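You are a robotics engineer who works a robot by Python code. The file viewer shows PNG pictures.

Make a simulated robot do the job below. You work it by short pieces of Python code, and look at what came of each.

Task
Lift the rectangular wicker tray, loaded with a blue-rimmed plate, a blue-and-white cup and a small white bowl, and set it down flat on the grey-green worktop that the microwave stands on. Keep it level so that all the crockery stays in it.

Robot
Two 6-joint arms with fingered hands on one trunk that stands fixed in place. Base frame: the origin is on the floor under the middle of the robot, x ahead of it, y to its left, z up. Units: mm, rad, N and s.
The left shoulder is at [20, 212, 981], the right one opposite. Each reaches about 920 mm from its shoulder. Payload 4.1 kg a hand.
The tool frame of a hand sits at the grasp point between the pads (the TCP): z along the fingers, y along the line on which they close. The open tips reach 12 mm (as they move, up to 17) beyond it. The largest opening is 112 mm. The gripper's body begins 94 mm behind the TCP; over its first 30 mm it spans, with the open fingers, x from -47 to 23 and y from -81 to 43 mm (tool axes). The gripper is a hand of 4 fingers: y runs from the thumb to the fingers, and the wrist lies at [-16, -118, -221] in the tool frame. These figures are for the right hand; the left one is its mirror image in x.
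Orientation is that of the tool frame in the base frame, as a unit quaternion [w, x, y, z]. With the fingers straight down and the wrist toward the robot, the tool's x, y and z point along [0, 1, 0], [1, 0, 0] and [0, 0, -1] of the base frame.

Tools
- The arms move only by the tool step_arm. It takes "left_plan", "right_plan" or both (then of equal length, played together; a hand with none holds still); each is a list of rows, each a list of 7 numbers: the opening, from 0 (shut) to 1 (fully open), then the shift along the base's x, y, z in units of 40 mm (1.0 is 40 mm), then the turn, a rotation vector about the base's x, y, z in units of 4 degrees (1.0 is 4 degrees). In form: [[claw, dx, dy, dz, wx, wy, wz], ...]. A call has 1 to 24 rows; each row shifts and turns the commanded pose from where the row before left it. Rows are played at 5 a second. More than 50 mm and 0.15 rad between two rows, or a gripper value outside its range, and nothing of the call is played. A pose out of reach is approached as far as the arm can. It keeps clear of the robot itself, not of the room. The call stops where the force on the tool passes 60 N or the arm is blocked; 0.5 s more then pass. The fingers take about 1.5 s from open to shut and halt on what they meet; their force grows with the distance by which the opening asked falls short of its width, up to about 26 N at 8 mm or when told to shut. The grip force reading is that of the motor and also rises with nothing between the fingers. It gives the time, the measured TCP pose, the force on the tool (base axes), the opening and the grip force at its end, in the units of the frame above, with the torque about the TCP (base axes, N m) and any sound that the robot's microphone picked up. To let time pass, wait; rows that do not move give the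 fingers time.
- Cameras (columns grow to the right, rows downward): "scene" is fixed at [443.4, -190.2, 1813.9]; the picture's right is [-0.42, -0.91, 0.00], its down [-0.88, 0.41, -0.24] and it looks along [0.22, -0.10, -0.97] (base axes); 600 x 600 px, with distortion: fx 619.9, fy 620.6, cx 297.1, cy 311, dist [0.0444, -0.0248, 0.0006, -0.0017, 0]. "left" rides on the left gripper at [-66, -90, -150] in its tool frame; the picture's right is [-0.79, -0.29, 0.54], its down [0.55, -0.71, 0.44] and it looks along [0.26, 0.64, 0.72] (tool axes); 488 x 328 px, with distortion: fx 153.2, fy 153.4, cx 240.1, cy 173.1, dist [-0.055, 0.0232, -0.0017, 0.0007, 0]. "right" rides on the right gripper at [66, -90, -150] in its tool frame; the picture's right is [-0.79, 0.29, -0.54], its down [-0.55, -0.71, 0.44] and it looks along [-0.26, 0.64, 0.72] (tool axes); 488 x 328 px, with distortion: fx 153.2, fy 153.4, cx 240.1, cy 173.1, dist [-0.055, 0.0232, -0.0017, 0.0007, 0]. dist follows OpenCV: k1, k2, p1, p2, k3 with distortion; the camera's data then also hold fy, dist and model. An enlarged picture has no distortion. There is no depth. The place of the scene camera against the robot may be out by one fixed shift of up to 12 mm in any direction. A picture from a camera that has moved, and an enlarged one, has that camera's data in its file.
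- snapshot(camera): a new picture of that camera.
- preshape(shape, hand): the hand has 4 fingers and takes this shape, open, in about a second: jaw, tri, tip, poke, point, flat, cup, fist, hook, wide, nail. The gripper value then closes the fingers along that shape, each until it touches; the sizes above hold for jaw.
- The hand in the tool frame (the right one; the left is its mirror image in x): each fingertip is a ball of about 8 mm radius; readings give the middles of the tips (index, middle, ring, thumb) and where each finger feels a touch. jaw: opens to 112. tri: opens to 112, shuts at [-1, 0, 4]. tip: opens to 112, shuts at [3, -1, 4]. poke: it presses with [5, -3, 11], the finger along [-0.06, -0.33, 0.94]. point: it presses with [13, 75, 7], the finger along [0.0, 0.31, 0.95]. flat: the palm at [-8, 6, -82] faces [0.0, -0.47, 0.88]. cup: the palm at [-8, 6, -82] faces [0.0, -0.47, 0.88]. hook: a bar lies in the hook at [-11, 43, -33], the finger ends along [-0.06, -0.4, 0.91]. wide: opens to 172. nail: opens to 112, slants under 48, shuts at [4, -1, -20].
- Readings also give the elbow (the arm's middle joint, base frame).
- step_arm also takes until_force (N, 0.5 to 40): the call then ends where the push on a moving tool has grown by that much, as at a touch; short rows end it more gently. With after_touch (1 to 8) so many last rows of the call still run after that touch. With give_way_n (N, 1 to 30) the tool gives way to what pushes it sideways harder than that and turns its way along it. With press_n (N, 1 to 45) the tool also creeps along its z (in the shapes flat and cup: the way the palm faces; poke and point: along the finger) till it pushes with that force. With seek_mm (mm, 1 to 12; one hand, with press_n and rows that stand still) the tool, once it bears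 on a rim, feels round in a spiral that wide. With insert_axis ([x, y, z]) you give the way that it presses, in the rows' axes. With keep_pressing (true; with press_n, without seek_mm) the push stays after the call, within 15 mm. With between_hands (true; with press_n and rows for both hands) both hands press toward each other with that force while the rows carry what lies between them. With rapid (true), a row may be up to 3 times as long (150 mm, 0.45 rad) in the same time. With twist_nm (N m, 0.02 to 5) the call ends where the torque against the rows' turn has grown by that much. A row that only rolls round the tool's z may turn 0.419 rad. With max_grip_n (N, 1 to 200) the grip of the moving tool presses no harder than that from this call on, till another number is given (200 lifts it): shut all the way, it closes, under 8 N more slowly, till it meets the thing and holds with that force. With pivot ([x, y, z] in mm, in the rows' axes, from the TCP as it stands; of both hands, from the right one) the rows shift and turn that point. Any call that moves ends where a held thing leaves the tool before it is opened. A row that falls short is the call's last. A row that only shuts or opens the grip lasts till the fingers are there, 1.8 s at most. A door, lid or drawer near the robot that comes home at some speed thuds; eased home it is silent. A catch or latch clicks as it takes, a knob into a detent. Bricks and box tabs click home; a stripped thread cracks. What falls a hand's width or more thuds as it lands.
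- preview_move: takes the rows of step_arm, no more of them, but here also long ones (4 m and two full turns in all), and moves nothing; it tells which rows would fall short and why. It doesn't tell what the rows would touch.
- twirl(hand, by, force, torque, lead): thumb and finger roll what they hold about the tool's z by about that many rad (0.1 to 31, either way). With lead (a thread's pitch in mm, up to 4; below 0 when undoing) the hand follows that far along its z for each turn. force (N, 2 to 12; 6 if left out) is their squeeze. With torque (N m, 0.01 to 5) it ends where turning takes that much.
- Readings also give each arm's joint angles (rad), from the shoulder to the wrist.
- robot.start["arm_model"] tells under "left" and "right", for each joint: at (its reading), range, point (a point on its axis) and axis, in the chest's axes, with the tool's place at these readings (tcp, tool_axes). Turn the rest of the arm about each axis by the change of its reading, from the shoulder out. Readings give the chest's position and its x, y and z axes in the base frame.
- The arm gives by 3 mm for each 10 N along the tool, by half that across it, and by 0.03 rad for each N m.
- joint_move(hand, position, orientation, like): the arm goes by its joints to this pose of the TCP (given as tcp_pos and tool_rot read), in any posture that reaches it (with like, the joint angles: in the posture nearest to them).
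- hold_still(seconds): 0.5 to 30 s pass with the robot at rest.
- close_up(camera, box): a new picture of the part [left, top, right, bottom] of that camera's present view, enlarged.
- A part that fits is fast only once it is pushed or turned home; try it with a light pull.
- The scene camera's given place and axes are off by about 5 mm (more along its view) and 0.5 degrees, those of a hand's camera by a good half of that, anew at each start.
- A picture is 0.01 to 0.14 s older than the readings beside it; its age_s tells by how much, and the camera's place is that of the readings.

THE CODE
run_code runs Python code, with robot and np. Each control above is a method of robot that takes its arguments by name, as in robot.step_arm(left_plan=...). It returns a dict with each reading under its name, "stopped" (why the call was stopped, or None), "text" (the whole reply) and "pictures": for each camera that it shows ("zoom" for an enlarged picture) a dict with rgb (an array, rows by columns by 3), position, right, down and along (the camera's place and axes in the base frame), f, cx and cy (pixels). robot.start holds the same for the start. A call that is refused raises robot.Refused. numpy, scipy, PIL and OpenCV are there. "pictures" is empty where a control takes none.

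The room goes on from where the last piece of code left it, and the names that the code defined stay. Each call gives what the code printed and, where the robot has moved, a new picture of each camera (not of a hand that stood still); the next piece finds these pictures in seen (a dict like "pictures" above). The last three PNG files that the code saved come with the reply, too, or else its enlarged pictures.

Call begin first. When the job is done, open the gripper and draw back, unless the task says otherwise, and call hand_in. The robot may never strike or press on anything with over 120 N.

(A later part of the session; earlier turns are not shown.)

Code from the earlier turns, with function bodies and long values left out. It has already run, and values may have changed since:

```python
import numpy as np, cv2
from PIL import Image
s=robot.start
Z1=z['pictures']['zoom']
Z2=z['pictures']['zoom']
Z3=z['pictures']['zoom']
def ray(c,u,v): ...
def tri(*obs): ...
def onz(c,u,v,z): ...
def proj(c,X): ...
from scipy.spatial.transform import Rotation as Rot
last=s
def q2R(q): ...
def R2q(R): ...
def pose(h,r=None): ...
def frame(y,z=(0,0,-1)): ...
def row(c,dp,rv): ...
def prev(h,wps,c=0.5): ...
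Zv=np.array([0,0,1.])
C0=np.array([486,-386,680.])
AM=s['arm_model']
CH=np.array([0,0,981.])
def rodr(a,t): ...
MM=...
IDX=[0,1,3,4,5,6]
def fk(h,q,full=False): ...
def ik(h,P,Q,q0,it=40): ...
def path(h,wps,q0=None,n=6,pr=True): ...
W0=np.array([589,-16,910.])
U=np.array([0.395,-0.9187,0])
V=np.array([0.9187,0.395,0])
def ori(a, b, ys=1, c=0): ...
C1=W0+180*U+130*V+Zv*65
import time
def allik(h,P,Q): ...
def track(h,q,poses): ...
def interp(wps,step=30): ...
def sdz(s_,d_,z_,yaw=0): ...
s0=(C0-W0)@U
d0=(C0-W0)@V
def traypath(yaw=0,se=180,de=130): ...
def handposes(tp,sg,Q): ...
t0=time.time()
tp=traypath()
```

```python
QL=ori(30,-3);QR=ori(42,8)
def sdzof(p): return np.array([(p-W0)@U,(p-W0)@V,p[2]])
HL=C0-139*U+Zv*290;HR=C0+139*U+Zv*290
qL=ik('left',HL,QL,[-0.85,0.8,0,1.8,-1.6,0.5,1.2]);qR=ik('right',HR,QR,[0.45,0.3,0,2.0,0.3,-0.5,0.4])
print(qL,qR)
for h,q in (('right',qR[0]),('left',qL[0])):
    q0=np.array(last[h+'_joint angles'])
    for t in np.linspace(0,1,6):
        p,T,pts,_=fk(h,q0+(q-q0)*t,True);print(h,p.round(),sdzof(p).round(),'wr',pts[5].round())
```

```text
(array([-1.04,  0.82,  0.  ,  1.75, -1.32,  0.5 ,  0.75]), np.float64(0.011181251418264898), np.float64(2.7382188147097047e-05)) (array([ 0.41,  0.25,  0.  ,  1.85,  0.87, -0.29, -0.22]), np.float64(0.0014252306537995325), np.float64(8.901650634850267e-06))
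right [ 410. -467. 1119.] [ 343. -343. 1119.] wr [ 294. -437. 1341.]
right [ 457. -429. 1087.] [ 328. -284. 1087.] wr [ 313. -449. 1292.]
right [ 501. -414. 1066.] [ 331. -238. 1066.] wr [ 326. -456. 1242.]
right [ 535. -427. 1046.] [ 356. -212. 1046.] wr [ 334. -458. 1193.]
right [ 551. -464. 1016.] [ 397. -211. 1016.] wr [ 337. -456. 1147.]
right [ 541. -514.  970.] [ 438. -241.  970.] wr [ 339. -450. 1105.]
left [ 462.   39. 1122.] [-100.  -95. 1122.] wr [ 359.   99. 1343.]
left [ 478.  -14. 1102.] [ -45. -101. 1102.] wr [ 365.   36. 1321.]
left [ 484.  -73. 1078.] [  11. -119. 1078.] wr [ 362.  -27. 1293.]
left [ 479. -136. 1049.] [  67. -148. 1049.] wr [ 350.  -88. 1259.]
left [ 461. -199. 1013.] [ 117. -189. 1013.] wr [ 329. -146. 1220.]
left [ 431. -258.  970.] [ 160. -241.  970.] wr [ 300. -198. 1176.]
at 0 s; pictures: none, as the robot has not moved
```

```python
def show(r):
    global last
    last={**last,**r}
    print('stopped',r.get('stopped'),'t',r.get('t'))
    for h in ('left','right'):
        if h+'_tcp_pos' in r:
            print(h,r[h+'_tcp_pos'],'sdz',sdzof(np.array(r[h+'_tcp_pos'])).round(1),'F',r[h+'_contact_force'],'T',r[h+'_torque'],'w',r[h+'_width'],'g',r[h+'_finger_force'],'q',r[h+'_joint angles'])
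    for k in r:
        if any(t in k for t in ('touch','sound','short','feel')): print(k,r[k])
r=robot.joint_move(hand='right',position=HR.tolist(),orientation=R2q(QR),like=qR[0].tolist());show(r)
r=robot.joint_move(hand='left',position=HL.tolist(),orientation=R2q(QL),like=qL[0].tolist());show(r);print(r['text'])
```

```text
stopped None t 2.5
left [461.6, 38.2, 1120.9] sdz [-100.1  -95.6 1120.9] F [-0.5, -0.9, 0.3] T [0.02, -0.01, 0.02] w 111.9 g 0.0 q [-0.723, 0.234, 0.0, 1.768, -0.607, 0.808, 0.579]
right [540.5, -514.8, 970.2] sdz [ 439.1 -241.6  970.2] F [-0.2, -1.2, -0.5] T [0.02, 0.0, -0.01] w 111.6 g 0.0 q [0.408, 0.253, 0.0, 1.847, 0.887, -0.278, -0.243]
stopped None t 4.5
left [430.0, -257.8, 969.8] sdz [ 159.3 -241.6  969.8] F [-0.4, 0.4, 0.3] T [-0.02, 0.01, 0.02] w 111.5 g 0.0 q [-1.047, 0.824, 0.0, 1.744, -1.312, 0.503, 0.744]
right [540.7, -514.6, 970.5] sdz [ 439.  -241.3  970.5] F [0.6, -0.2, -0.5] T [-0.01, 0.01, -0.01] w 111.6 g 0.0 q [0.408, 0.253, 0.0, 1.845, 0.888, -0.278, -0.244]
t: 4.5
left_tcp_pos: [430.0, -257.8, 969.8]
left_tool_rot: [-0.079, 0.947, 0.188, 0.249]
left_contact_force: [-0.4, 0.4, 0.3]
left_torque: [-0.02, 0.01, 0.02]
left_width: 111.5
left_finger_force: 0.0
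left_shape: jaw
left_fingertips: [[-12.1, 63.3, 4.1], [10.9, 64.1, 3.5], [34.1, 64.5, -0.1], [-0.7, -63.9, 1.8]]
left_joint angles: [-1.047, 0.824, 0.0, 1.744, -1.312, 0.503, 0.744]
left_elbow: [169.1, 47.2, 1282.3]
right_tcp_pos: [540.7, -514.6, 970.5]
right_tool_rot: [-0.01, 0.907, 0.213, 0.363]
right_contact_force: [0.6, -0.2, -0.5]
right_torque: [-0.01, 0.01, -0.01]
right_width: 111.6
right_finger_force: 0.0
right_shape: jaw
right_fingertips: [[12.3, 63.5, 4.4], [-11.6, 64.2, 4.5], [-34.0, 64.3, 0.6], [-0.6, -64.1, 2.0]]
right_joint angles: [0.408, 0.253, 0.0, 1.845, 0.888, -0.278, -0.244]
right_elbow: [140.5, -378.0, 1290.5]
chest position: [0.8, -0.8, 981.2]
chest axes: [[1.0, 0.0, 0.0], [0.0, 1.0, 0.0], [0.0, 0.0, 1.0]]
at 4 s; pictures: scene, right, left
```

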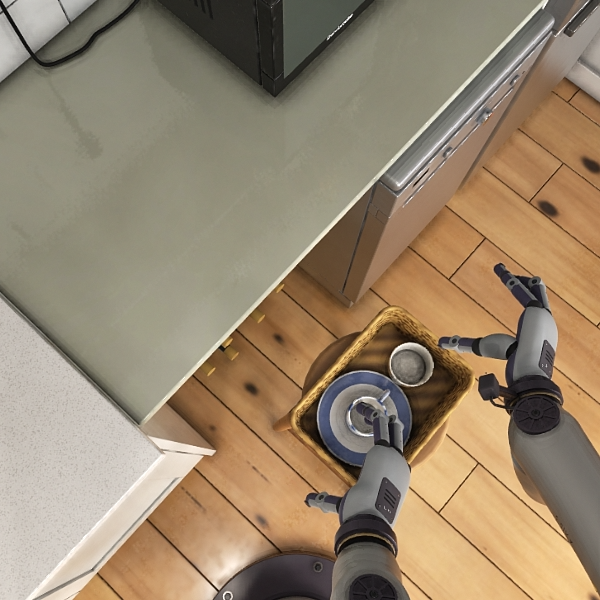

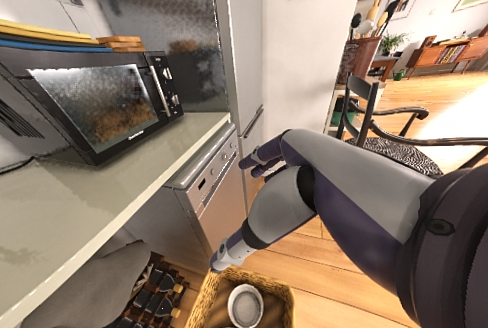

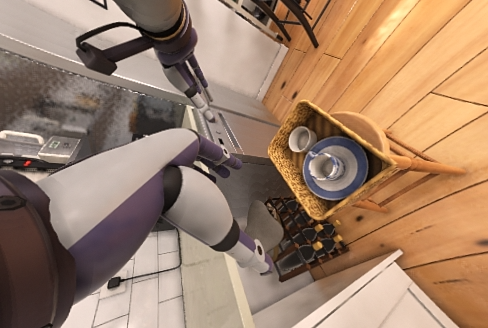

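```python
P1={k:v for k,v in seen.items()}
grip={'left':1.0,'right':1.0}
def plan(h,wps,n_list,c,start=None):
    p,R=start or pose(h);rows=[]
    for (P,Q),n in zip(wps,n_list):
        P=np.array(P,float);rv=(Q*R.inv()).as_rotvec()
        rows+=[row(c,(P-p)/n,rv/n) for _ in range(n)];p,R=P,Q
    return rows
def go(L=None,R=None,n=8,cl=None,cr=None,**kw):
    a={}
    if cl is not None: grip['left']=cl
    if cr is not None: grip['right']=cr
    if L is not None: a['left_plan']=plan('left',[L],[n],grip['left'])
    if R is not None: a['right_plan']=plan('right',[R],[n],grip['right'])
    r=robot.step_arm(**a,**kw);show(r);return r
GL=C0-139*U;GR=C0+139*U
pv=robot.preview_move(left_plan=plan('left',[(GL,QL)],[10],.4),right_plan=plan('right',[(GR,QR)],[10],.4));print(pv['text'])
r=go((GL+Zv*125,QL),(GR+Zv*125,QR),n=10,cl=0.4,cr=0.4)
print(r['left_fingertips'],r['right_fingertips'])
```

```text
every row is in reach
left fingertips at the last pose, as now bent (base frame): [[449.0, -320.0, 667.0], [468.0, -314.0, 679.0], [485.0, -307.0, 694.0], [408.0, -200.0, 681.0]]
right fingertips at the last pose, as now bent (base frame): [[576.0, -565.0, 693.0], [561.0, -574.0, 678.0], [544.0, -584.0, 666.0], [517.0, -454.0, 668.0]]
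stopped None t 6.8
left [431.9, -259.6, 804.4] sdz [ 161.7 -240.5  804.4] F [0.3, 0.8, -0.4] T [0.02, -0.03, 0.01] w 45.7 g 0.0 q [-0.88, 1.073, 0.0, 1.874, -2.185, 0.508, 1.553]
right [539.9, -512.0, 803.9] sdz [ 436.3 -241.   803.9] F [0.0, 0.5, -0.8] T [0.0, -0.02, -0.01] w 45.6 g 0.0 q [0.483, 0.614, 0.0, 2.059, 0.206, -0.77, 0.452]
[[-8.6, 30.1, 3.7], [10.8, 30.6, 4.3], [31.4, 30.5, -0.1], [0.3, -30.7, 2.8]] [[9.2, 30.3, 4.8], [-10.4, 30.2, 4.2], [-30.6, 30.5, 0.6], [0.1, -31.4, 3.3]]
at 7 s; pictures: scene, right, left
```

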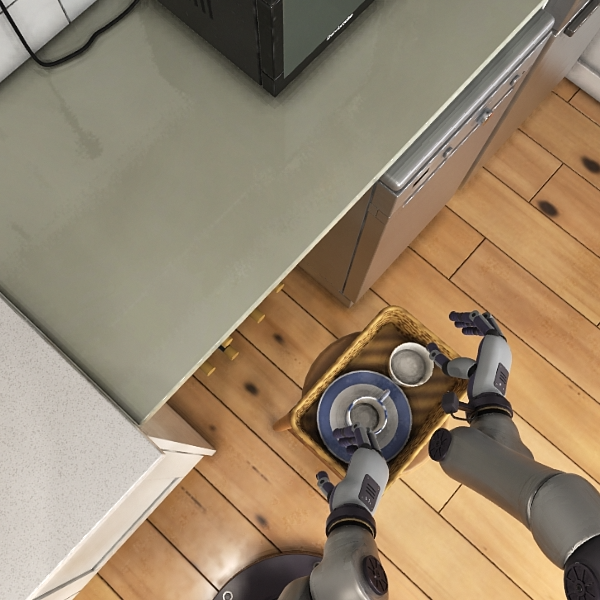

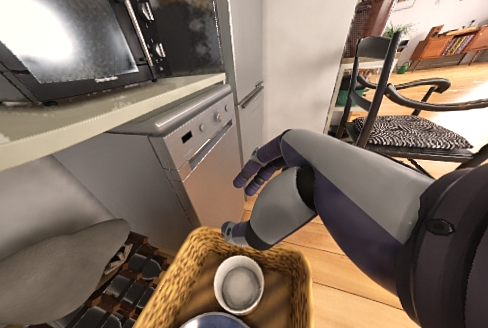

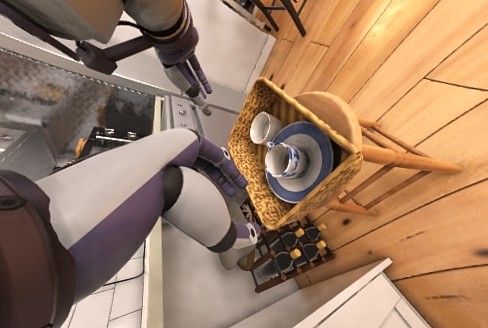

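```python
P2={k:v for k,v in seen.items()}
def zoom(cam,box,name=None,scale=2):
    z=robot.close_up(camera=cam,box=box)['pictures']['zoom']
    if scale!=1:
        im=Image.fromarray(z['rgb']);im=im.resize((im.width*scale,im.height*scale),Image.LANCZOS)
        z=dict(z,rgb=np.array(im),f=z['f']*scale,cx=(z['cx']+.5)*scale-.5,cy=(z['cy']+.5)*scale-.5)
    if name: Image.fromarray(z['rgb']).save(name)
    return z
Y1=zoom('left',[200,70,400,245],'y1.png')
Y2=zoom('right',[140,205,330,328],'y2.png')
Y3=zoom('scene',[290,280,520,510],'y3.png')
```

```text
at 7 s; pictures: y1.png, y2.png, y3.png
```

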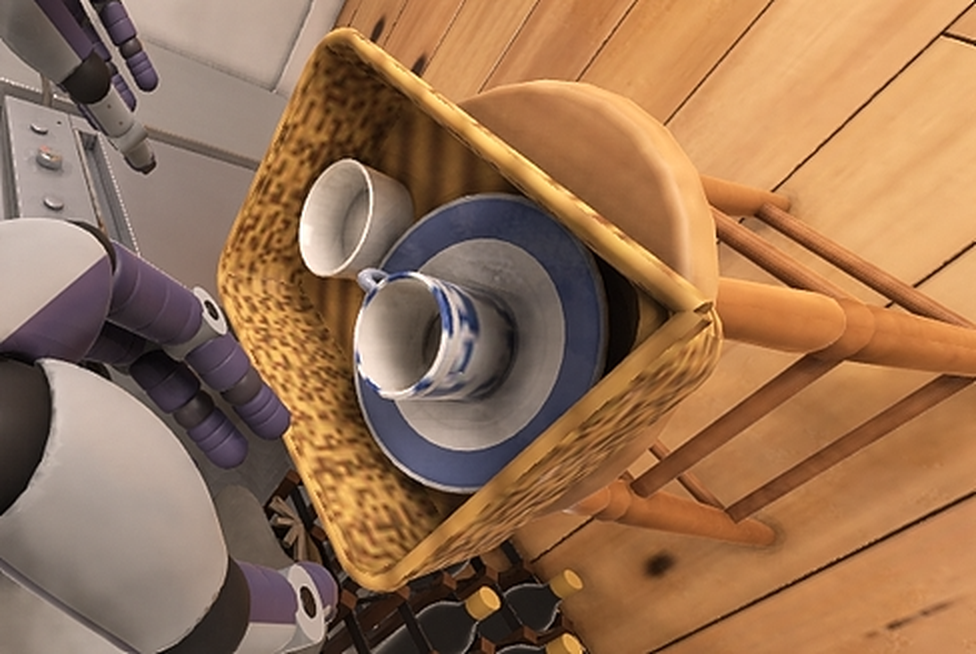

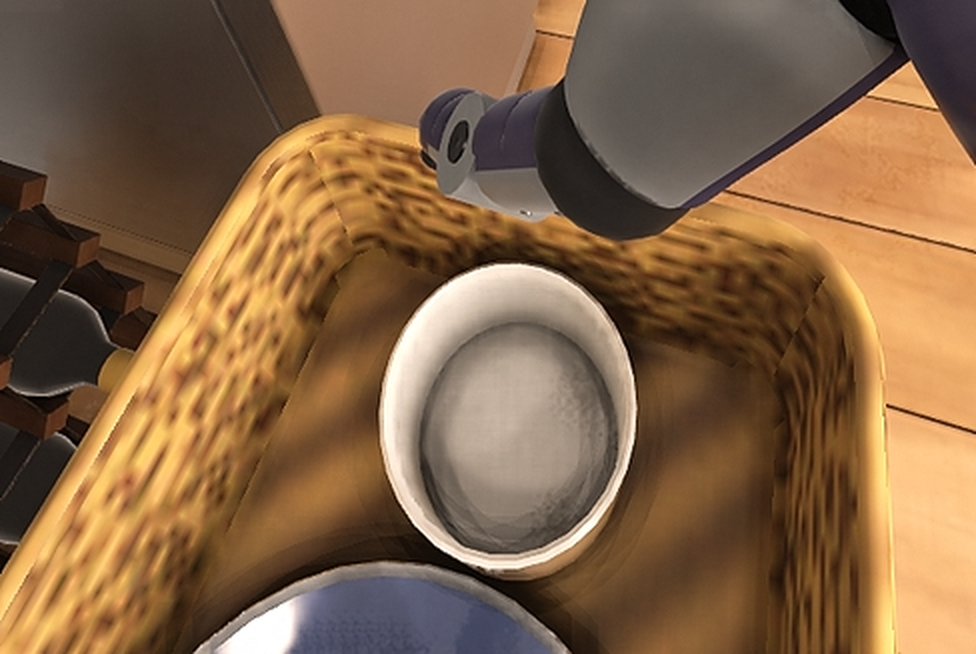

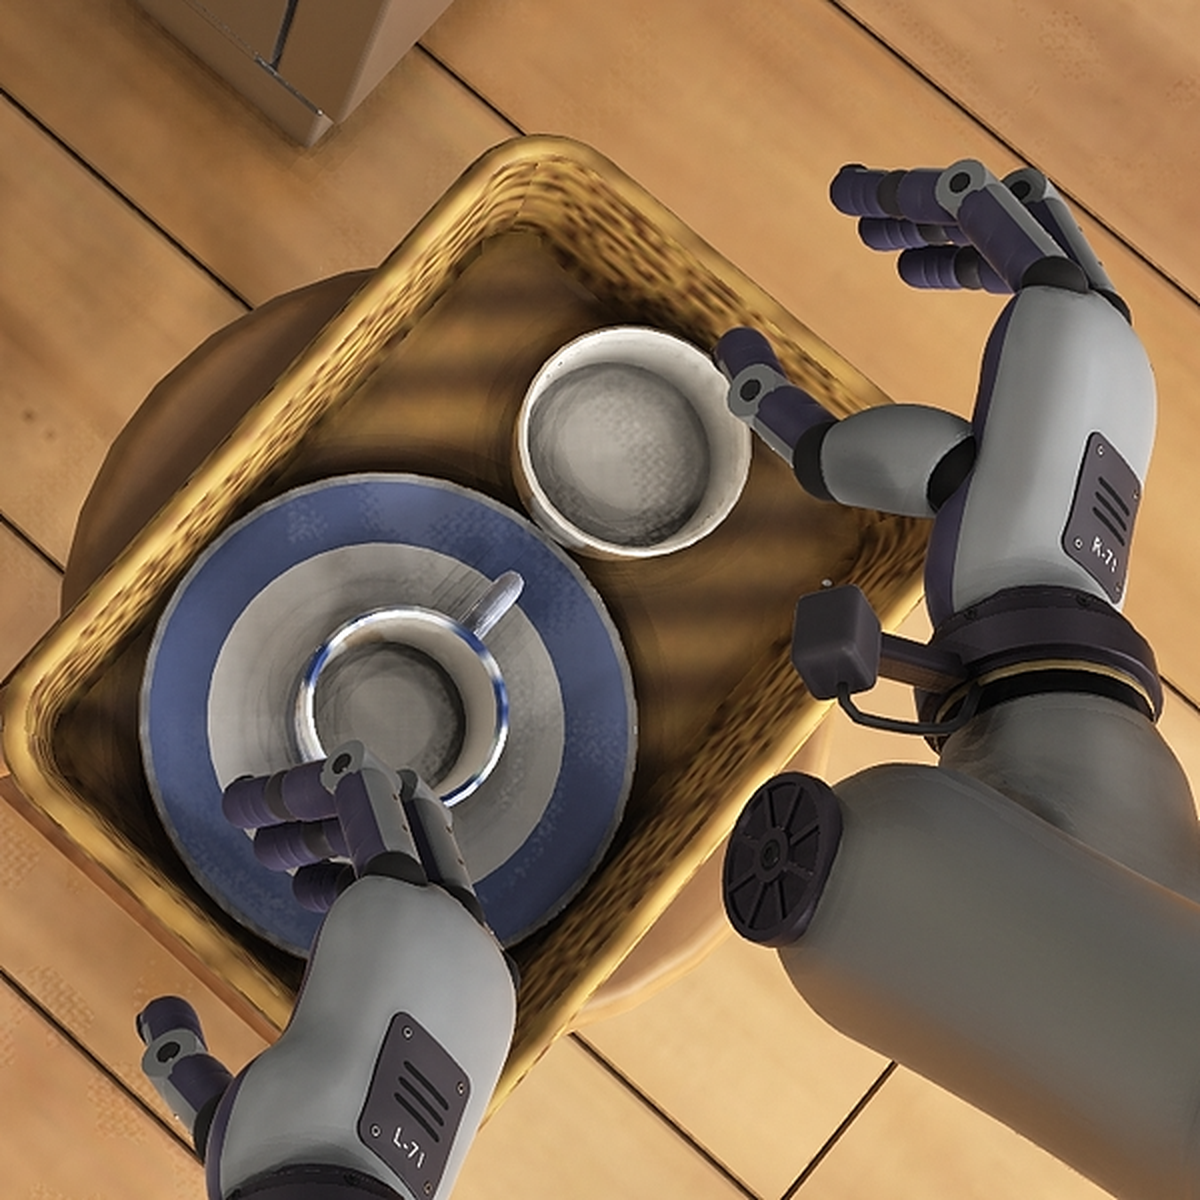

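```python
def projN(c,X):
    X=np.atleast_2d(np.array(X,float))-np.array(c['position'])
    q=np.stack([X@c['right'],X@c['down'],X@c['along']],1)
    x,y=q[:,0]/q[:,2],q[:,1]/q[:,2]
    if c.get('dist') is not None:
        k1,k2,p1,p2,k3=c['dist'];r2=x*x+y*y;f=1+k1*r2+k2*r2*r2
        x,y=x*f+2*p1*x*y+p2*(r2+2*x*x),y*f+p1*(r2+2*y*y)+2*p2*x*y
    return np.stack([x*c['f']+c['cx'],y*c.get('fy',c['f'])+c['cy']],1)
def W(s_,d_,z_): 
    s_,d_,z_=np.broadcast_arrays(s_,d_,z_)
    return np.array([W0[0],W0[1],0])+s_[...,None]*U+d_[...,None]*V+z_[...,None]*Zv
def ortho(c,z,sr=(130,470),dr=(-370,-110),k=2,grid=20):
    ss=np.arange(sr[0],sr[1],1/k);dd=np.arange(dr[1],dr[0],-1/k)
    Sg,Dg=np.meshgrid(ss,dd);uv=projN(c,W(Sg,Dg,z).reshape(-1,3)).reshape(*Sg.shape,2).astype(np.float32)
    im=cv2.remap(np.ascontiguousarray(c['rgb']),uv[...,0],uv[...,1],cv2.INTER_CUBIC)
    ov=im.copy()
    for a in range(int(np.ceil(sr[0]/grid))*grid,sr[1],grid):
        x=int((a-sr[0])*k);cv2.line(ov,(x,0),(x,im.shape[0]),(0,255,255),1)
    for a in range(int(np.ceil(dr[0]/grid))*grid,dr[1],grid):
        y=int((dr[1]-a)*k);cv2.line(ov,(0,y),(im.shape[1],y),(0,255,255),1)
    im=cv2.addWeighted(im,.7,ov,.3,0)
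    for a in range(int(np.ceil(sr[0]/grid/2))*grid*2,sr[1],grid*2): cv2.putText(im,str(a),(int((a-sr[0])*k)-12,12),0,.4,(255,255,255),1)
    for a in range(int(np.ceil(dr[0]/grid/2))*grid*2,dr[1],grid*2): cv2.putText(im,str(a),(0,int((dr[1]-a)*k)+4),0,.4,(255,255,255),1)
    return im
ims=[ortho(c,697) for c in (Z1,Y1,P2['right'],Z2,Z3,P1['left'])]
Image.fromarray(np.vstack([np.hstack(ims[:2]),np.hstack(ims[2:4]),np.hstack(ims[4:])])).save('o.png')
def tips(h,r=None):
    r=r or last;p,R=pose(h,r);return p+R.apply(np.array(r[h+'_fingertips']))
for h in ('left','right'): print(h,projN(Y3,tips(h)).round(),[sdzof(t).round() for t in tips(h)])
print(projN(Y1,tips('right')).round(),projN(Y1,tips('left')).round())
```

```text
left [[336. 852.]
 [298. 810.]
 [264. 771.]
 [190. 987.]] [array([ 191., -246.,  795.]), array([ 192., -229.,  804.]), array([ 193., -213.,  819.]), array([ 131., -239.,  804.])]
right [[866. 163.]
 [896. 199.]
 [933. 237.]
 [757. 326.]] [array([ 466., -231.,  811.]), array([ 468., -246.,  798.]), array([ 469., -263.,  787.]), array([ 405., -239.,  797.])]
[[102. 122.]
 [127. 105.]
 [149.  83.]
 [143. 159.]] [[272. 419.]
 [231. 446.]
 [182. 471.]
 [307. 588.]]
at 7 s; pictures: o.png
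```

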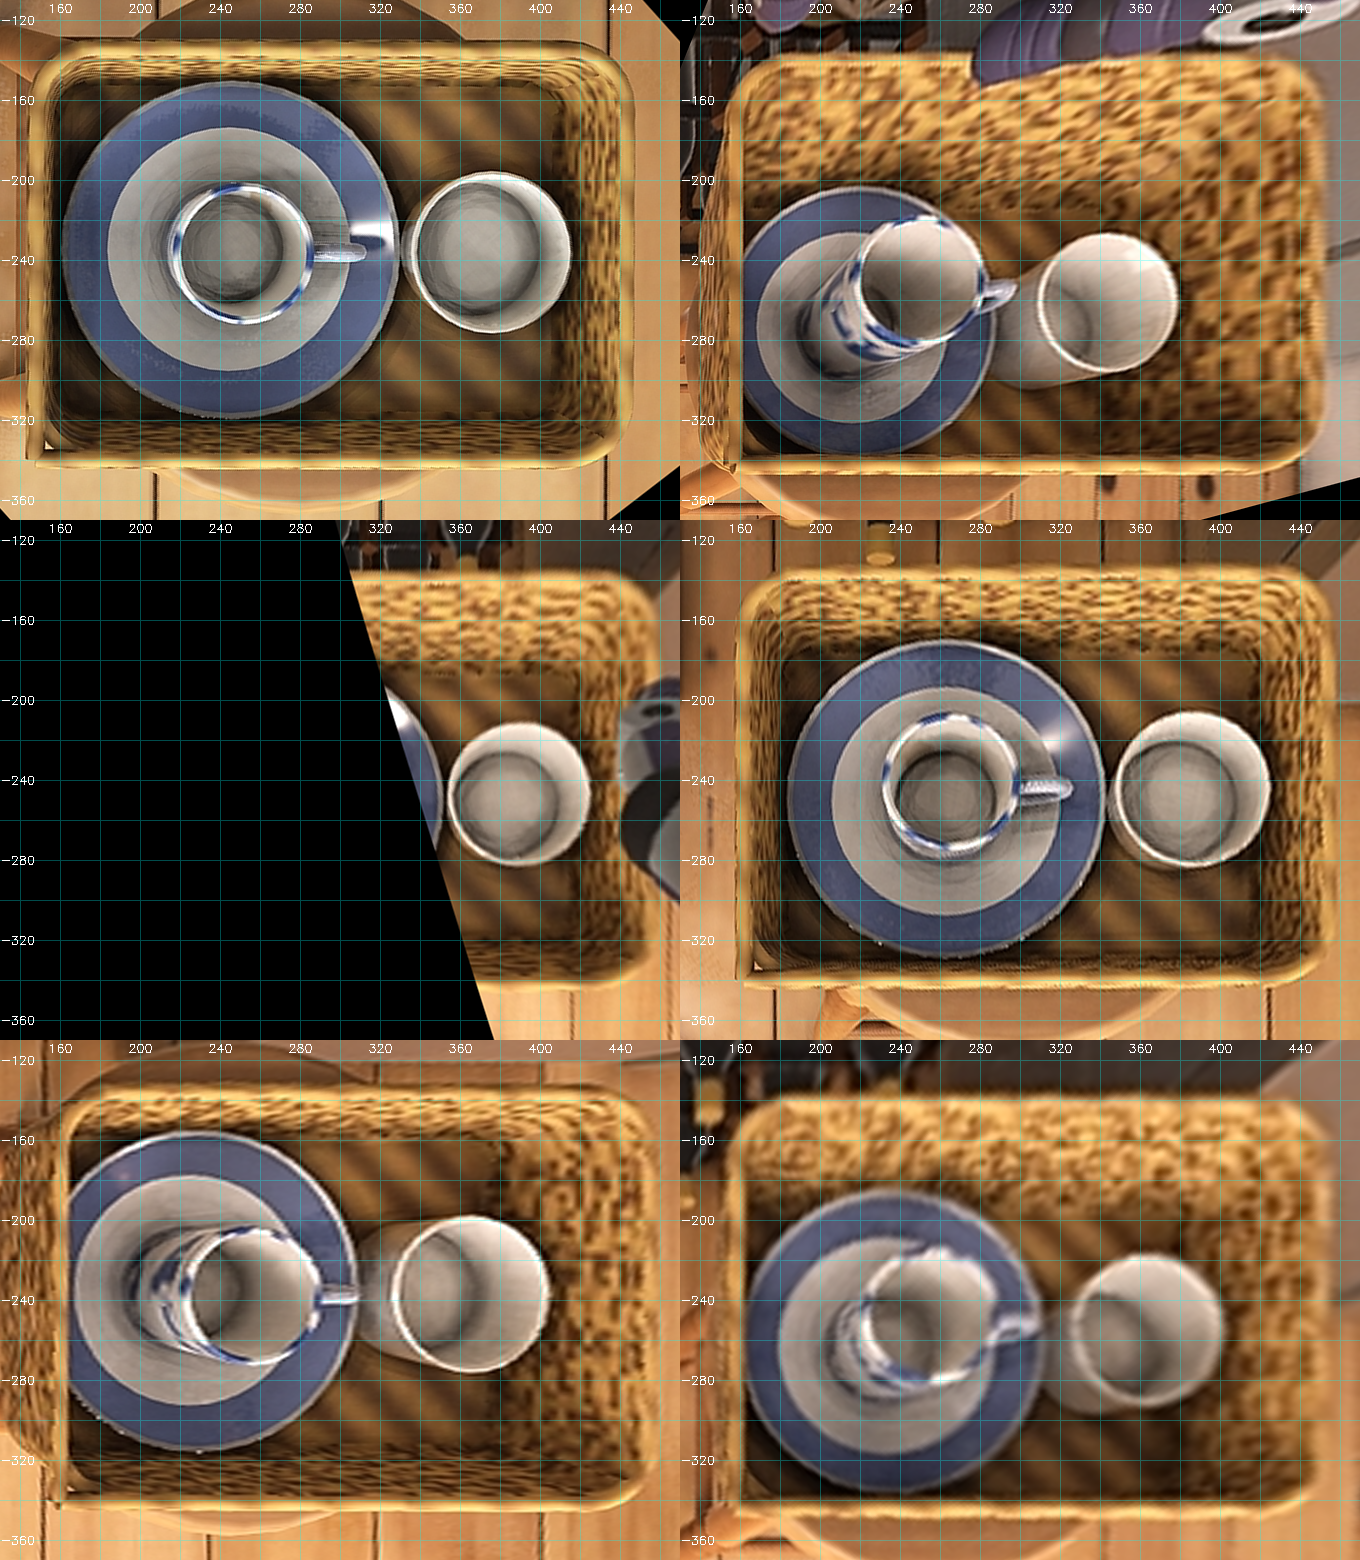

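```python
TC=np.array([306,-239.]);offL=np.array([160-306,-211+239,673-679.]);offR=np.array([451-306,-277+239,0.])
def tpath(se,de,yaw,mid=(240,-170)): return interp([sdz(306,-239,679),sdz(306,-239,730),sdz(mid[0],mid[1],1020,yaw/2),sdz(se,de,1010,yaw),sdz(se,de,975,yaw)])
def hposes(tp,off,Q):
    o=off[0]*U+off[1]*V+off[2]*Zv
    return [(w[:3]+Rot.from_rotvec(Zv*np.radians(w[3])).apply(o),Rot.from_rotvec(Zv*np.radians(w[3]))*Q) for w in tp]
for se,de in ((190,140),(195,155)):
  tp=tpath(se,de,0)
  print(se,de)
  for h,off,As,Bs in (('left',offL,(30,35,40),(-8,-3,2)),('right',offR,(36,40,44),(4,8,12))):
    for a in As:
      for b in Bs:
        Q=ori(a,b);hp=hposes(tp,off,Q)
        q=ik(h,*hp[0],last[h+'_joint angles'])[0]
        r=track(h,q,hp)
        print(h,a,b,('marg %.2f minq6 %.2f maxstep %.2f'%r[1:],r[0][-6].round(2).tolist()) if r else None)
```

```text
190 140
left 30 -8 None
left 30 -3 None
left 30 2 ('marg 0.15 minq6 0.28 maxstep 0.28', [-0.52, 0.84, 0.0, 1.2, -0.38, 0.46, -0.66])
left 35 -8 ('marg 0.27 minq6 0.48 maxstep 0.49', [-0.57, 0.88, 0.0, 1.16, -0.61, 0.59, -0.54])
left 35 -3 ('marg 0.34 minq6 0.37 maxstep 0.25', [-0.55, 0.84, 0.0, 1.27, -0.64, 0.45, -0.47])
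left 35 2 ('marg 0.20 minq6 0.24 maxstep 0.31', [-0.52, 0.8, 0.0, 1.38, -0.72, 0.31, -0.36])
left 40 -8 ('marg 0.52 minq6 0.44 maxstep 0.22', [-0.56, 0.84, 0.0, 1.32, -0.88, 0.47, -0.33])
left 40 -3 ('marg 0.37 minq6 0.32 maxstep 0.25', [-0.53, 0.8, 0.0, 1.44, -1.05, 0.33, -0.12])
left 40 2 ('marg 0.24 minq6 0.19 maxstep 0.41', [-0.46, 0.76, 0.0, 1.56, -1.47, 0.19, 0.3])
right 36 4 ('marg 0.46 minq6 0.31 maxstep 0.27', [0.03, 0.69, 0.0, 1.04, 2.06, -0.7, -1.36])
right 36 8 ('marg 0.51 minq6 0.39 maxstep 0.23', [0.0, 0.69, 0.0, 1.08, 1.92, -0.7, -1.25])
right 36 12 ('marg 0.48 minq6 0.46 maxstep 0.20', [-0.02, 0.69, 0.0, 1.12, 1.78, -0.71, -1.15])
right 40 4 ('marg 0.50 minq6 0.27 maxstep 0.30', [0.04, 0.67, 0.0, 1.11, 1.99, -0.62, -1.24])
right 40 8 ('marg 0.47 minq6 0.35 maxstep 0.25', [0.01, 0.67, 0.0, 1.15, 1.84, -0.63, -1.12])
right 40 12 ('marg 0.44 minq6 0.43 maxstep 0.22', [-0.02, 0.67, 0.0, 1.18, 1.69, -0.65, -1.01])
right 44 4 ('marg 0.46 minq6 0.24 maxstep 0.34', [0.04, 0.65, 0.0, 1.18, 1.89, -0.55, -1.09])
right 44 8 ('marg 0.43 minq6 0.33 maxstep 0.27', [0.01, 0.65, 0.0, 1.21, 1.73, -0.57, -0.96])
right 44 12 ('marg 0.40 minq6 0.43 maxstep 0.22', [-0.01, 0.65, 0.0, 1.24, 1.57, -0.6, -0.84])
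195 155
left 30 -8 None
left 30 -3 None
left 30 2 None
left 35 -8 None
left 35 -3 None
left 35 2 ('marg 0.20 minq6 0.24 maxstep 0.32', [-0.51, 0.83, 0.0, 1.3, -0.62, 0.34, -0.47])
left 40 -8 ('marg 0.46 minq6 0.45 maxstep 0.37', [-0.56, 0.88, 0.0, 1.24, -0.81, 0.5, -0.41])
left 40 -3 ('marg 0.37 minq6 0.33 maxstep 0.26', [-0.53, 0.83, 0.0, 1.36, -0.94, 0.35, -0.24])
left 40 2 ('marg 0.24 minq6 0.21 maxstep 0.43', [-0.47, 0.79, 0.0, 1.49, -1.29, 0.21, 0.12])
right 36 4 ('marg 0.11 minq6 0.31 maxstep 0.45', [0.03, 0.73, 0.0, 0.98, 2.1, -0.72, -1.4])
right 36 8 ('marg 0.31 minq6 0.39 maxstep 0.31', [0.0, 0.72, 0.0, 1.02, 1.96, -0.71, -1.3])
right 36 12 ('marg 0.41 minq6 0.46 maxstep 0.27', [-0.02, 0.72, 0.0, 1.05, 1.82, -0.72, -1.19])
right 40 4 ('marg 0.42 minq6 0.27 maxstep 0.30', [0.04, 0.7, 0.0, 1.05, 2.03, -0.63, -1.28])
right 40 8 ('marg 0.47 minq6 0.35 maxstep 0.25', [0.01, 0.7, 0.0, 1.09, 1.88, -0.64, -1.17])
right 40 12 ('marg 0.44 minq6 0.43 maxstep 0.22', [-0.01, 0.7, 0.0, 1.12, 1.73, -0.65, -1.05])
right 44 4 ('marg 0.46 minq6 0.24 maxstep 0.34', [0.04, 0.68, 0.0, 1.12, 1.93, -0.56, -1.14])
right 44 8 ('marg 0.43 minq6 0.33 maxstep 0.27', [0.02, 0.68, 0.0, 1.15, 1.77, -0.57, -1.02])
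right 44 12 ('marg 0.40 minq6 0.43 maxstep 0.22', [-0.01, 0.68, 0.0, 1.18, 1.61, -0.6, -0.89])
at 7 s; pictures: none, as the robot has not moved
```

```python
QL=ori(38,-4);QR=ori(40,8)
GL=W(160,-211,670);GR=W(451,-277,679)
D=[np.array(x,float) for x in ([0,0,50],[0,0,0],[0,0,50],[-22,23,147],[-44,46,244],[-66,69,341],[-91,224,336],[-116,379,331],[-116,379,295],[-116,379,380])]
def dW(x): return x[0]*U+x[1]*V+x[2]*Zv
pv=robot.preview_move(left_plan=plan('left',[(GL+dW(x),QL) for x in D],[2]*len(D),.25),right_plan=plan('right',[(GR+dW(x),QR) for x in D],[2]*len(D),.25));print(pv['text'])
r=go((GL+Zv*55,QL),(GR+Zv*50,QR),n=10,cl=0.27,cr=0.27,until_force=6)
for h in ('left','right'): print(h,[sdzof(t).round() for t in tips(h)])
Y1=zoom('left',[200,90,400,270],'y1.png')
Y2=zoom('right',[150,130,340,300],'y2.png')
Y3=zoom('scene',[280,280,510,510],'y3.png')
```

```text
every row is in reach
left fingertips at the last pose, as now bent (base frame): [[768.0, -19.0, 1040.0], [783.0, -13.0, 1052.0], [796.0, -10.0, 1068.0], [750.0, 39.0, 1050.0]]
right fingertips at the last pose, as now bent (base frame): [[836.0, -308.0, 1066.0], [823.0, -315.0, 1053.0], [808.0, -325.0, 1043.0], [806.0, -256.0, 1052.0]]
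stopped None t 10.7
left [458.3, -246.6, 726.4] sdz [ 160.2 -211.2  726.4] F [-0.8, -0.1, -0.2] T [-0.02, -0.02, -0.01] w 30.3 g 0.0 q [-0.81, 1.265, 0.0, 1.826, -2.398, 0.7, 1.644]
right [514.1, -541.0, 729.4] sdz [ 452.7 -276.2  729.4] F [0.3, 1.4, 0.2] T [0.0, 0.02, 0.01] w 28.5 g 0.0 q [0.614, 0.773, 0.0, 2.047, 0.052, -0.902, 0.508]
left [array([ 182., -215.,  716.]), array([ 183., -200.,  729.]), array([ 184., -187.,  743.]), array([ 137., -210.,  726.])]
right [array([ 475., -267.,  734.]), array([ 477., -282.,  722.]), array([ 479., -300.,  713.]), array([ 430., -275.,  723.])]
at 11 s; pictures: scene, right, left, y1.png, y2.png, y3.png
```

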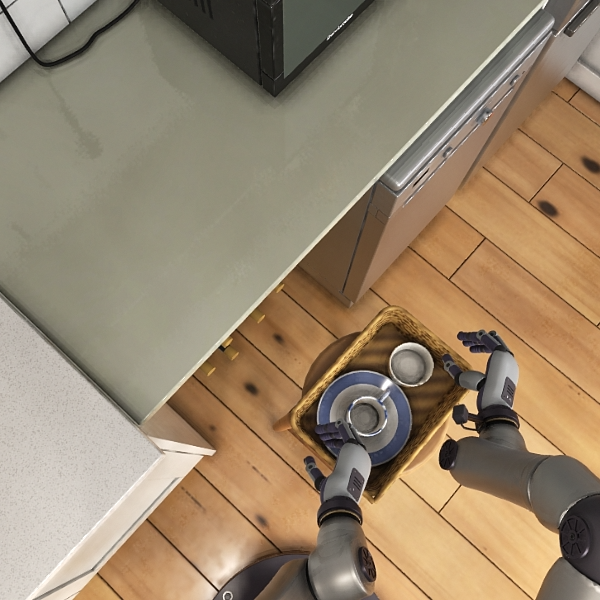

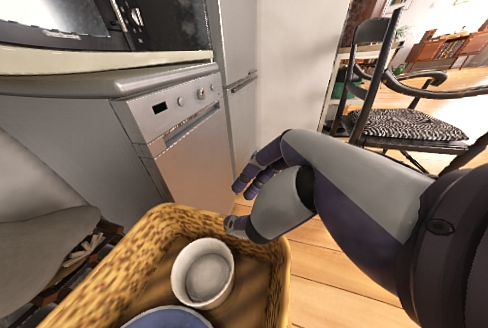

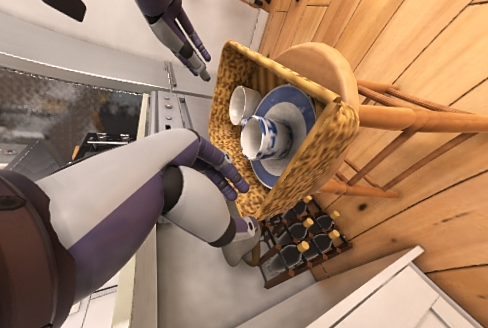

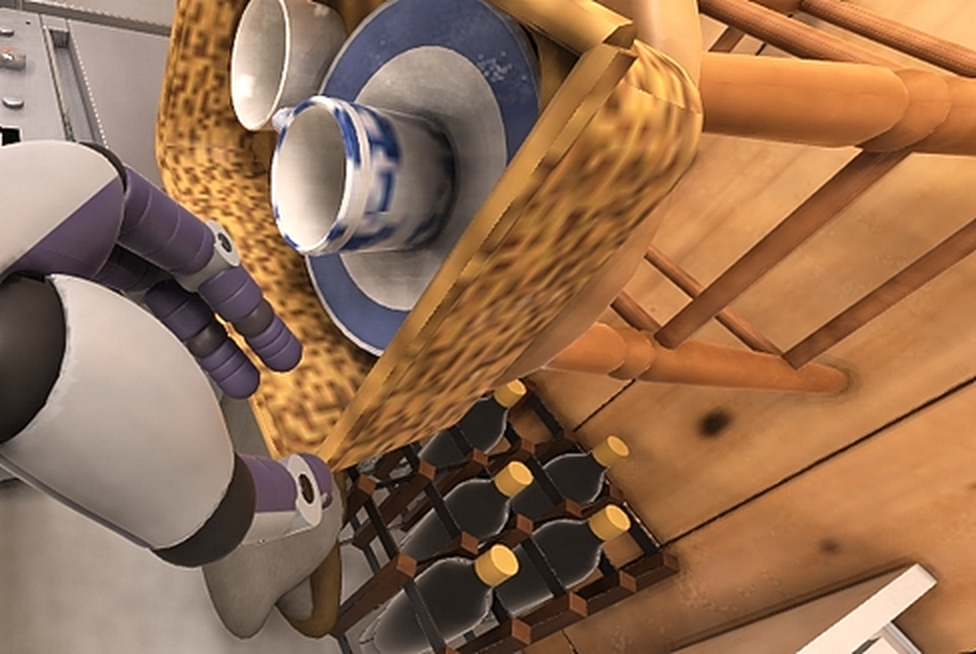

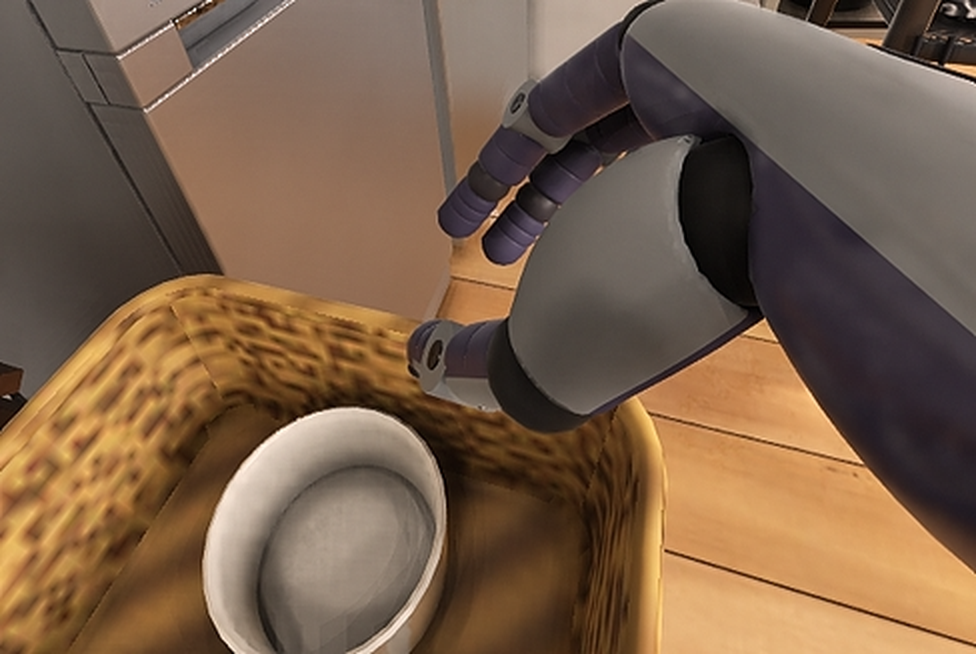

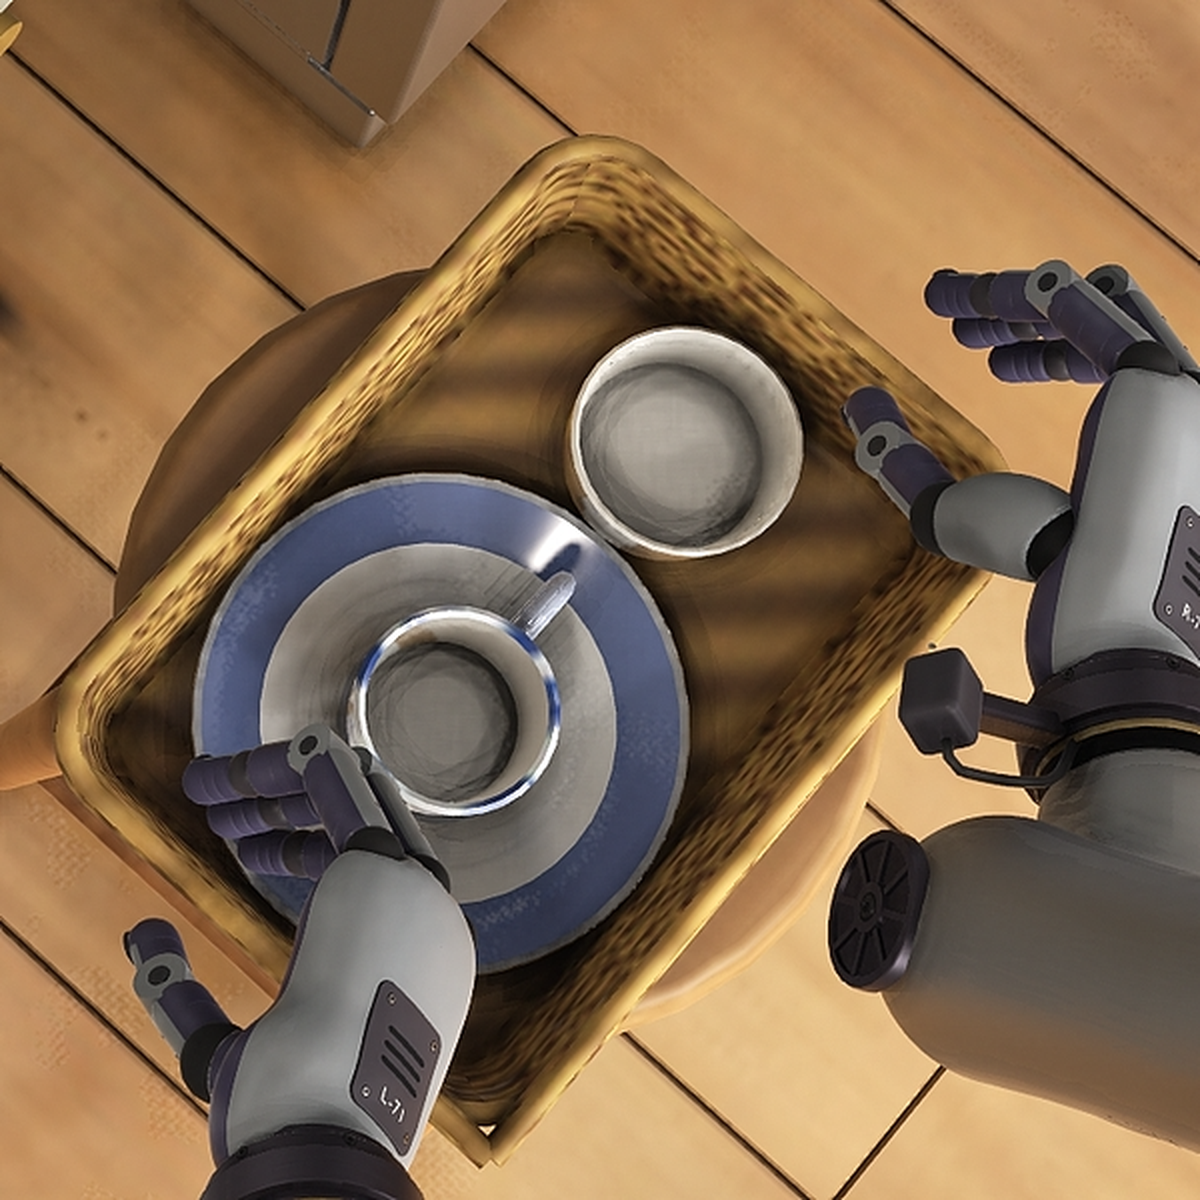

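```python
r=go((GL+Zv*14,QL),(GR+Zv*10,QR),n=8,until_force=4)
for h in ('left','right'): print(h,[sdzof(t).round() for t in tips(h)])
Y1=zoom('left',[170,60,370,240],'y1.png')
Y2=zoom('right',[140,130,330,300],'y2.png')
Y3=zoom('scene',[280,280,510,510],'y3.png')
```

```text
stopped None t 12.9
left [458.4, -247.3, 682.9] sdz [ 160.9 -211.3  682.9] F [-0.4, -0.4, -0.2] T [0.02, 0.01, -0.01] w 30.3 g 0.1 q [-0.778, 1.363, 0.0, 1.782, -2.477, 0.75, 1.702]
right [511.1, -537.8, 689.3] sdz [ 448.6 -277.7  689.3] F [1.7, 0.0, 0.1] T [-0.02, 0.02, 0.0] w 28.5 g 0.1 q [0.637, 0.878, 0.0, 2.014, 0.026, -0.976, 0.508]
left [array([ 183., -215.,  673.]), array([ 184., -201.,  685.]), array([ 185., -188.,  700.]), array([ 137., -210.,  683.])]
right [array([ 471., -268.,  694.]), array([ 473., -284.,  683.]), array([ 475., -301.,  674.]), array([ 426., -276.,  683.])]
at 13 s; pictures: scene, right, left, y1.png, y2.png, y3.png
```

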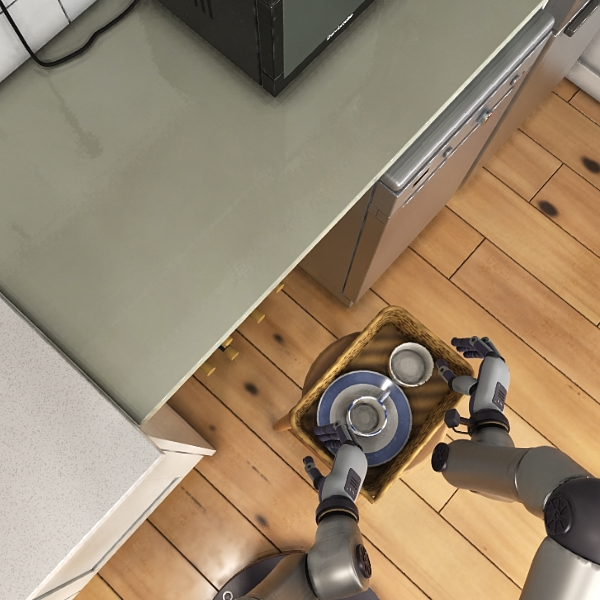

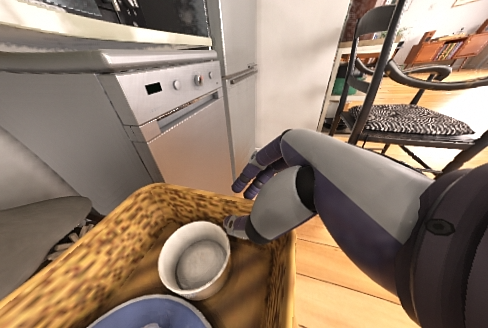

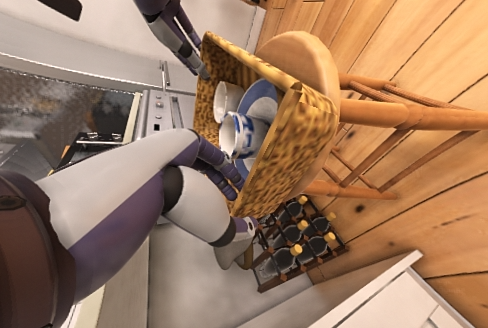

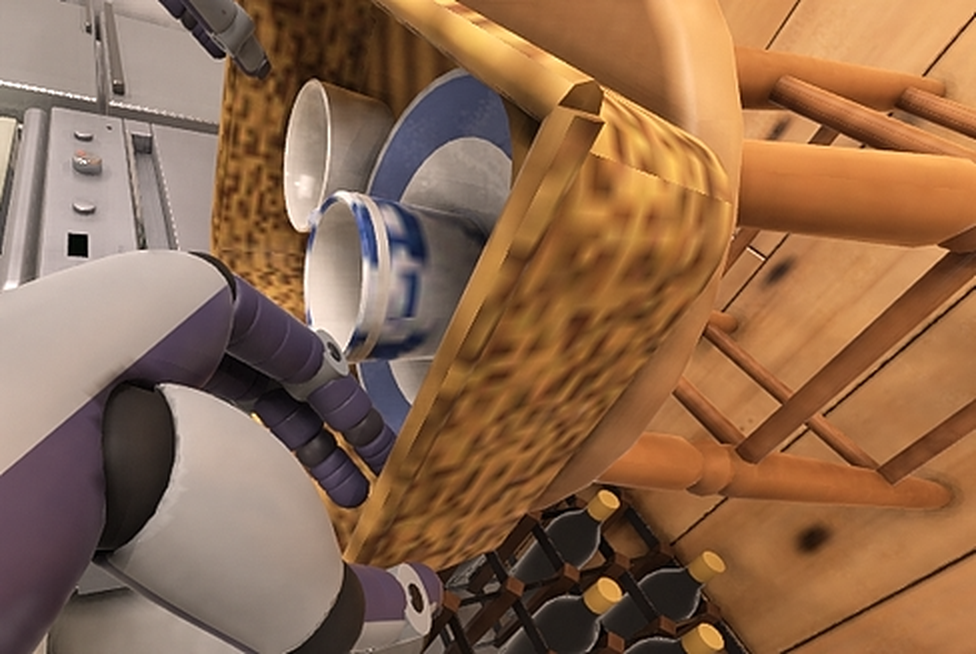

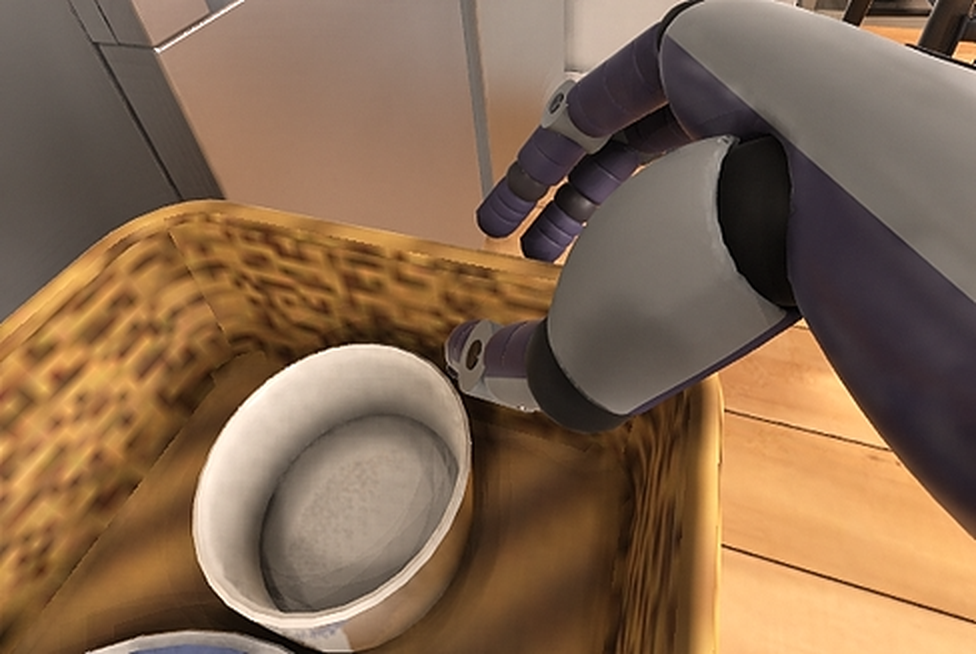

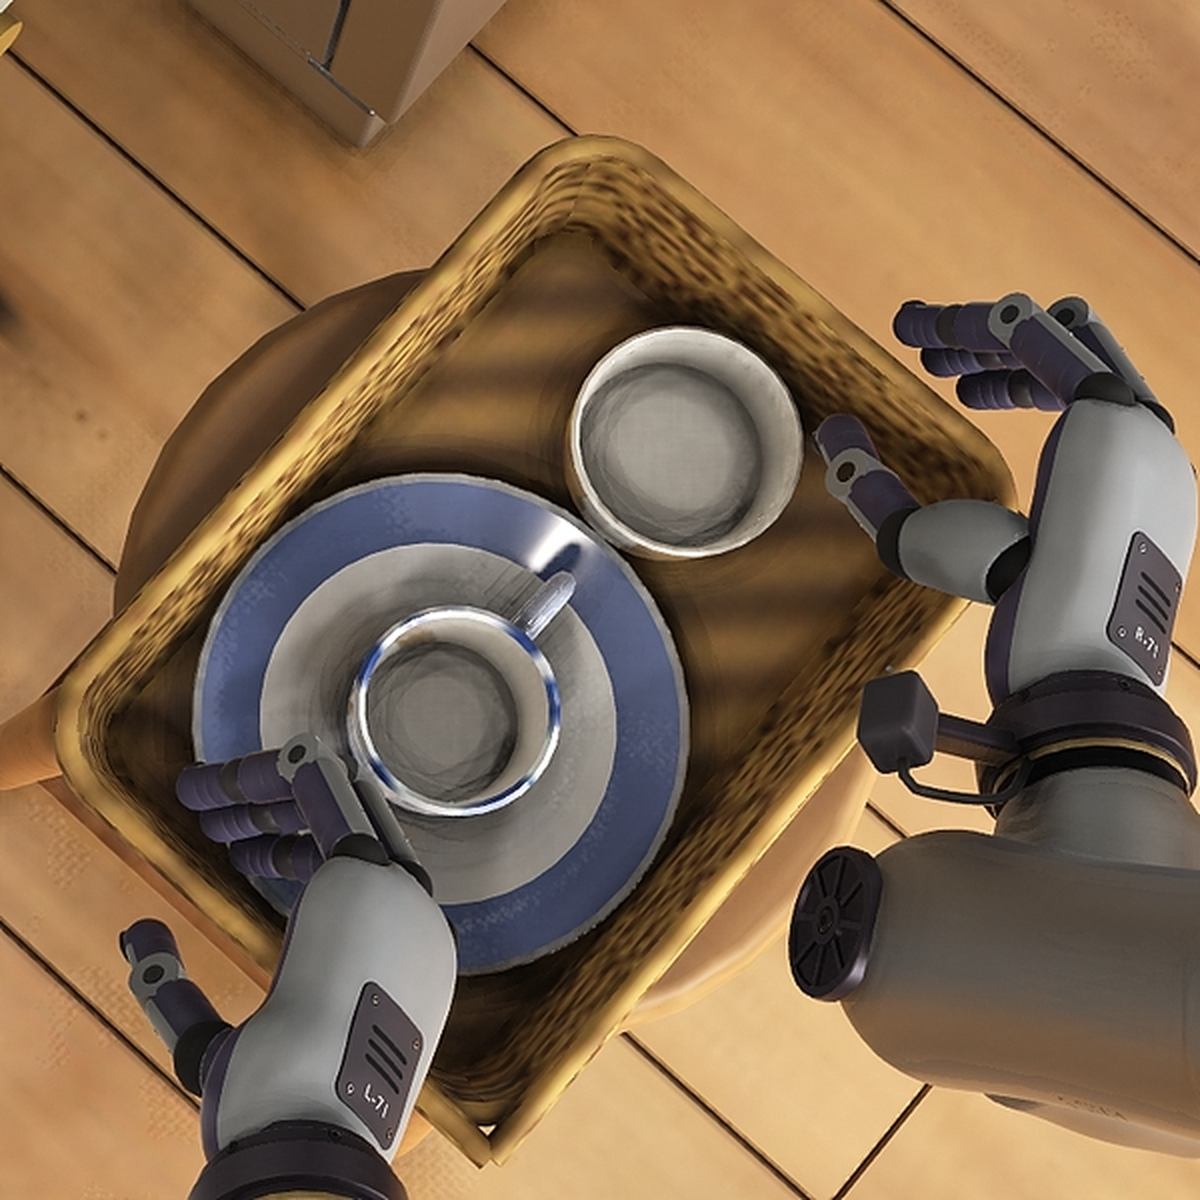

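```python
def drawline(im,c,pts,col):
    uv=projN(c,pts)
    cv2.polylines(im,[np.round(uv*8).astype(np.int32)],False,col,1,cv2.LINE_AA,3)
def circ(s_,d_,z_,r_):
    t=np.linspace(0,2*np.pi,60);return W(s_+r_*np.cos(t),d_+r_*np.sin(t),z_+0*t)
def rect(s1,s2,d1,d2,z_):
    t=np.linspace(0,1,20)
    return np.vstack([W(s1+(s2-s1)*t,d1,z_),W(s2,d1+(d2-d1)*t,z_),W(s2+(s1-s2)*t,d2,z_),W(s1,d2+(d1-d2)*t,z_)])
def overlay(c,name,ds=0,dd=0,dz=0):
    im=np.ascontiguousarray(c['rgb']).copy()
    drawline(im,c,rect(160+ds,452+ds,-340+dd,-138+dd,697+dz),(255,0,0))
    drawline(im,c,rect(166+ds,446+ds,-332+dd,-148+dd,616+dz),(0,255,255))
    drawline(im,c,circ(392+ds,-238.5+dd,667+dz,42),(0,255,0))
    drawline(im,c,circ(263+ds,-239+dd,681+dz,35),(0,255,0))
    drawline(im,c,circ(263+ds,-239+dd,646+dz,88),(0,255,0))
    for h in ('left','right'):
        for p in projN(c,tips(h)): cv2.circle(im,tuple(int(a) for a in p),4,(255,255,0),1)
    Image.fromarray(im).save(name)
Y3c=dict(Y3,position=Y3['position']+8.5*U-2*V)
overlay(Y1,'y1.png');overlay(Y2,'y2.png');overlay(Y3c,'y3.png')
```

```text
at 13 s; pictures: y1.png, y2.png, y3.png
```

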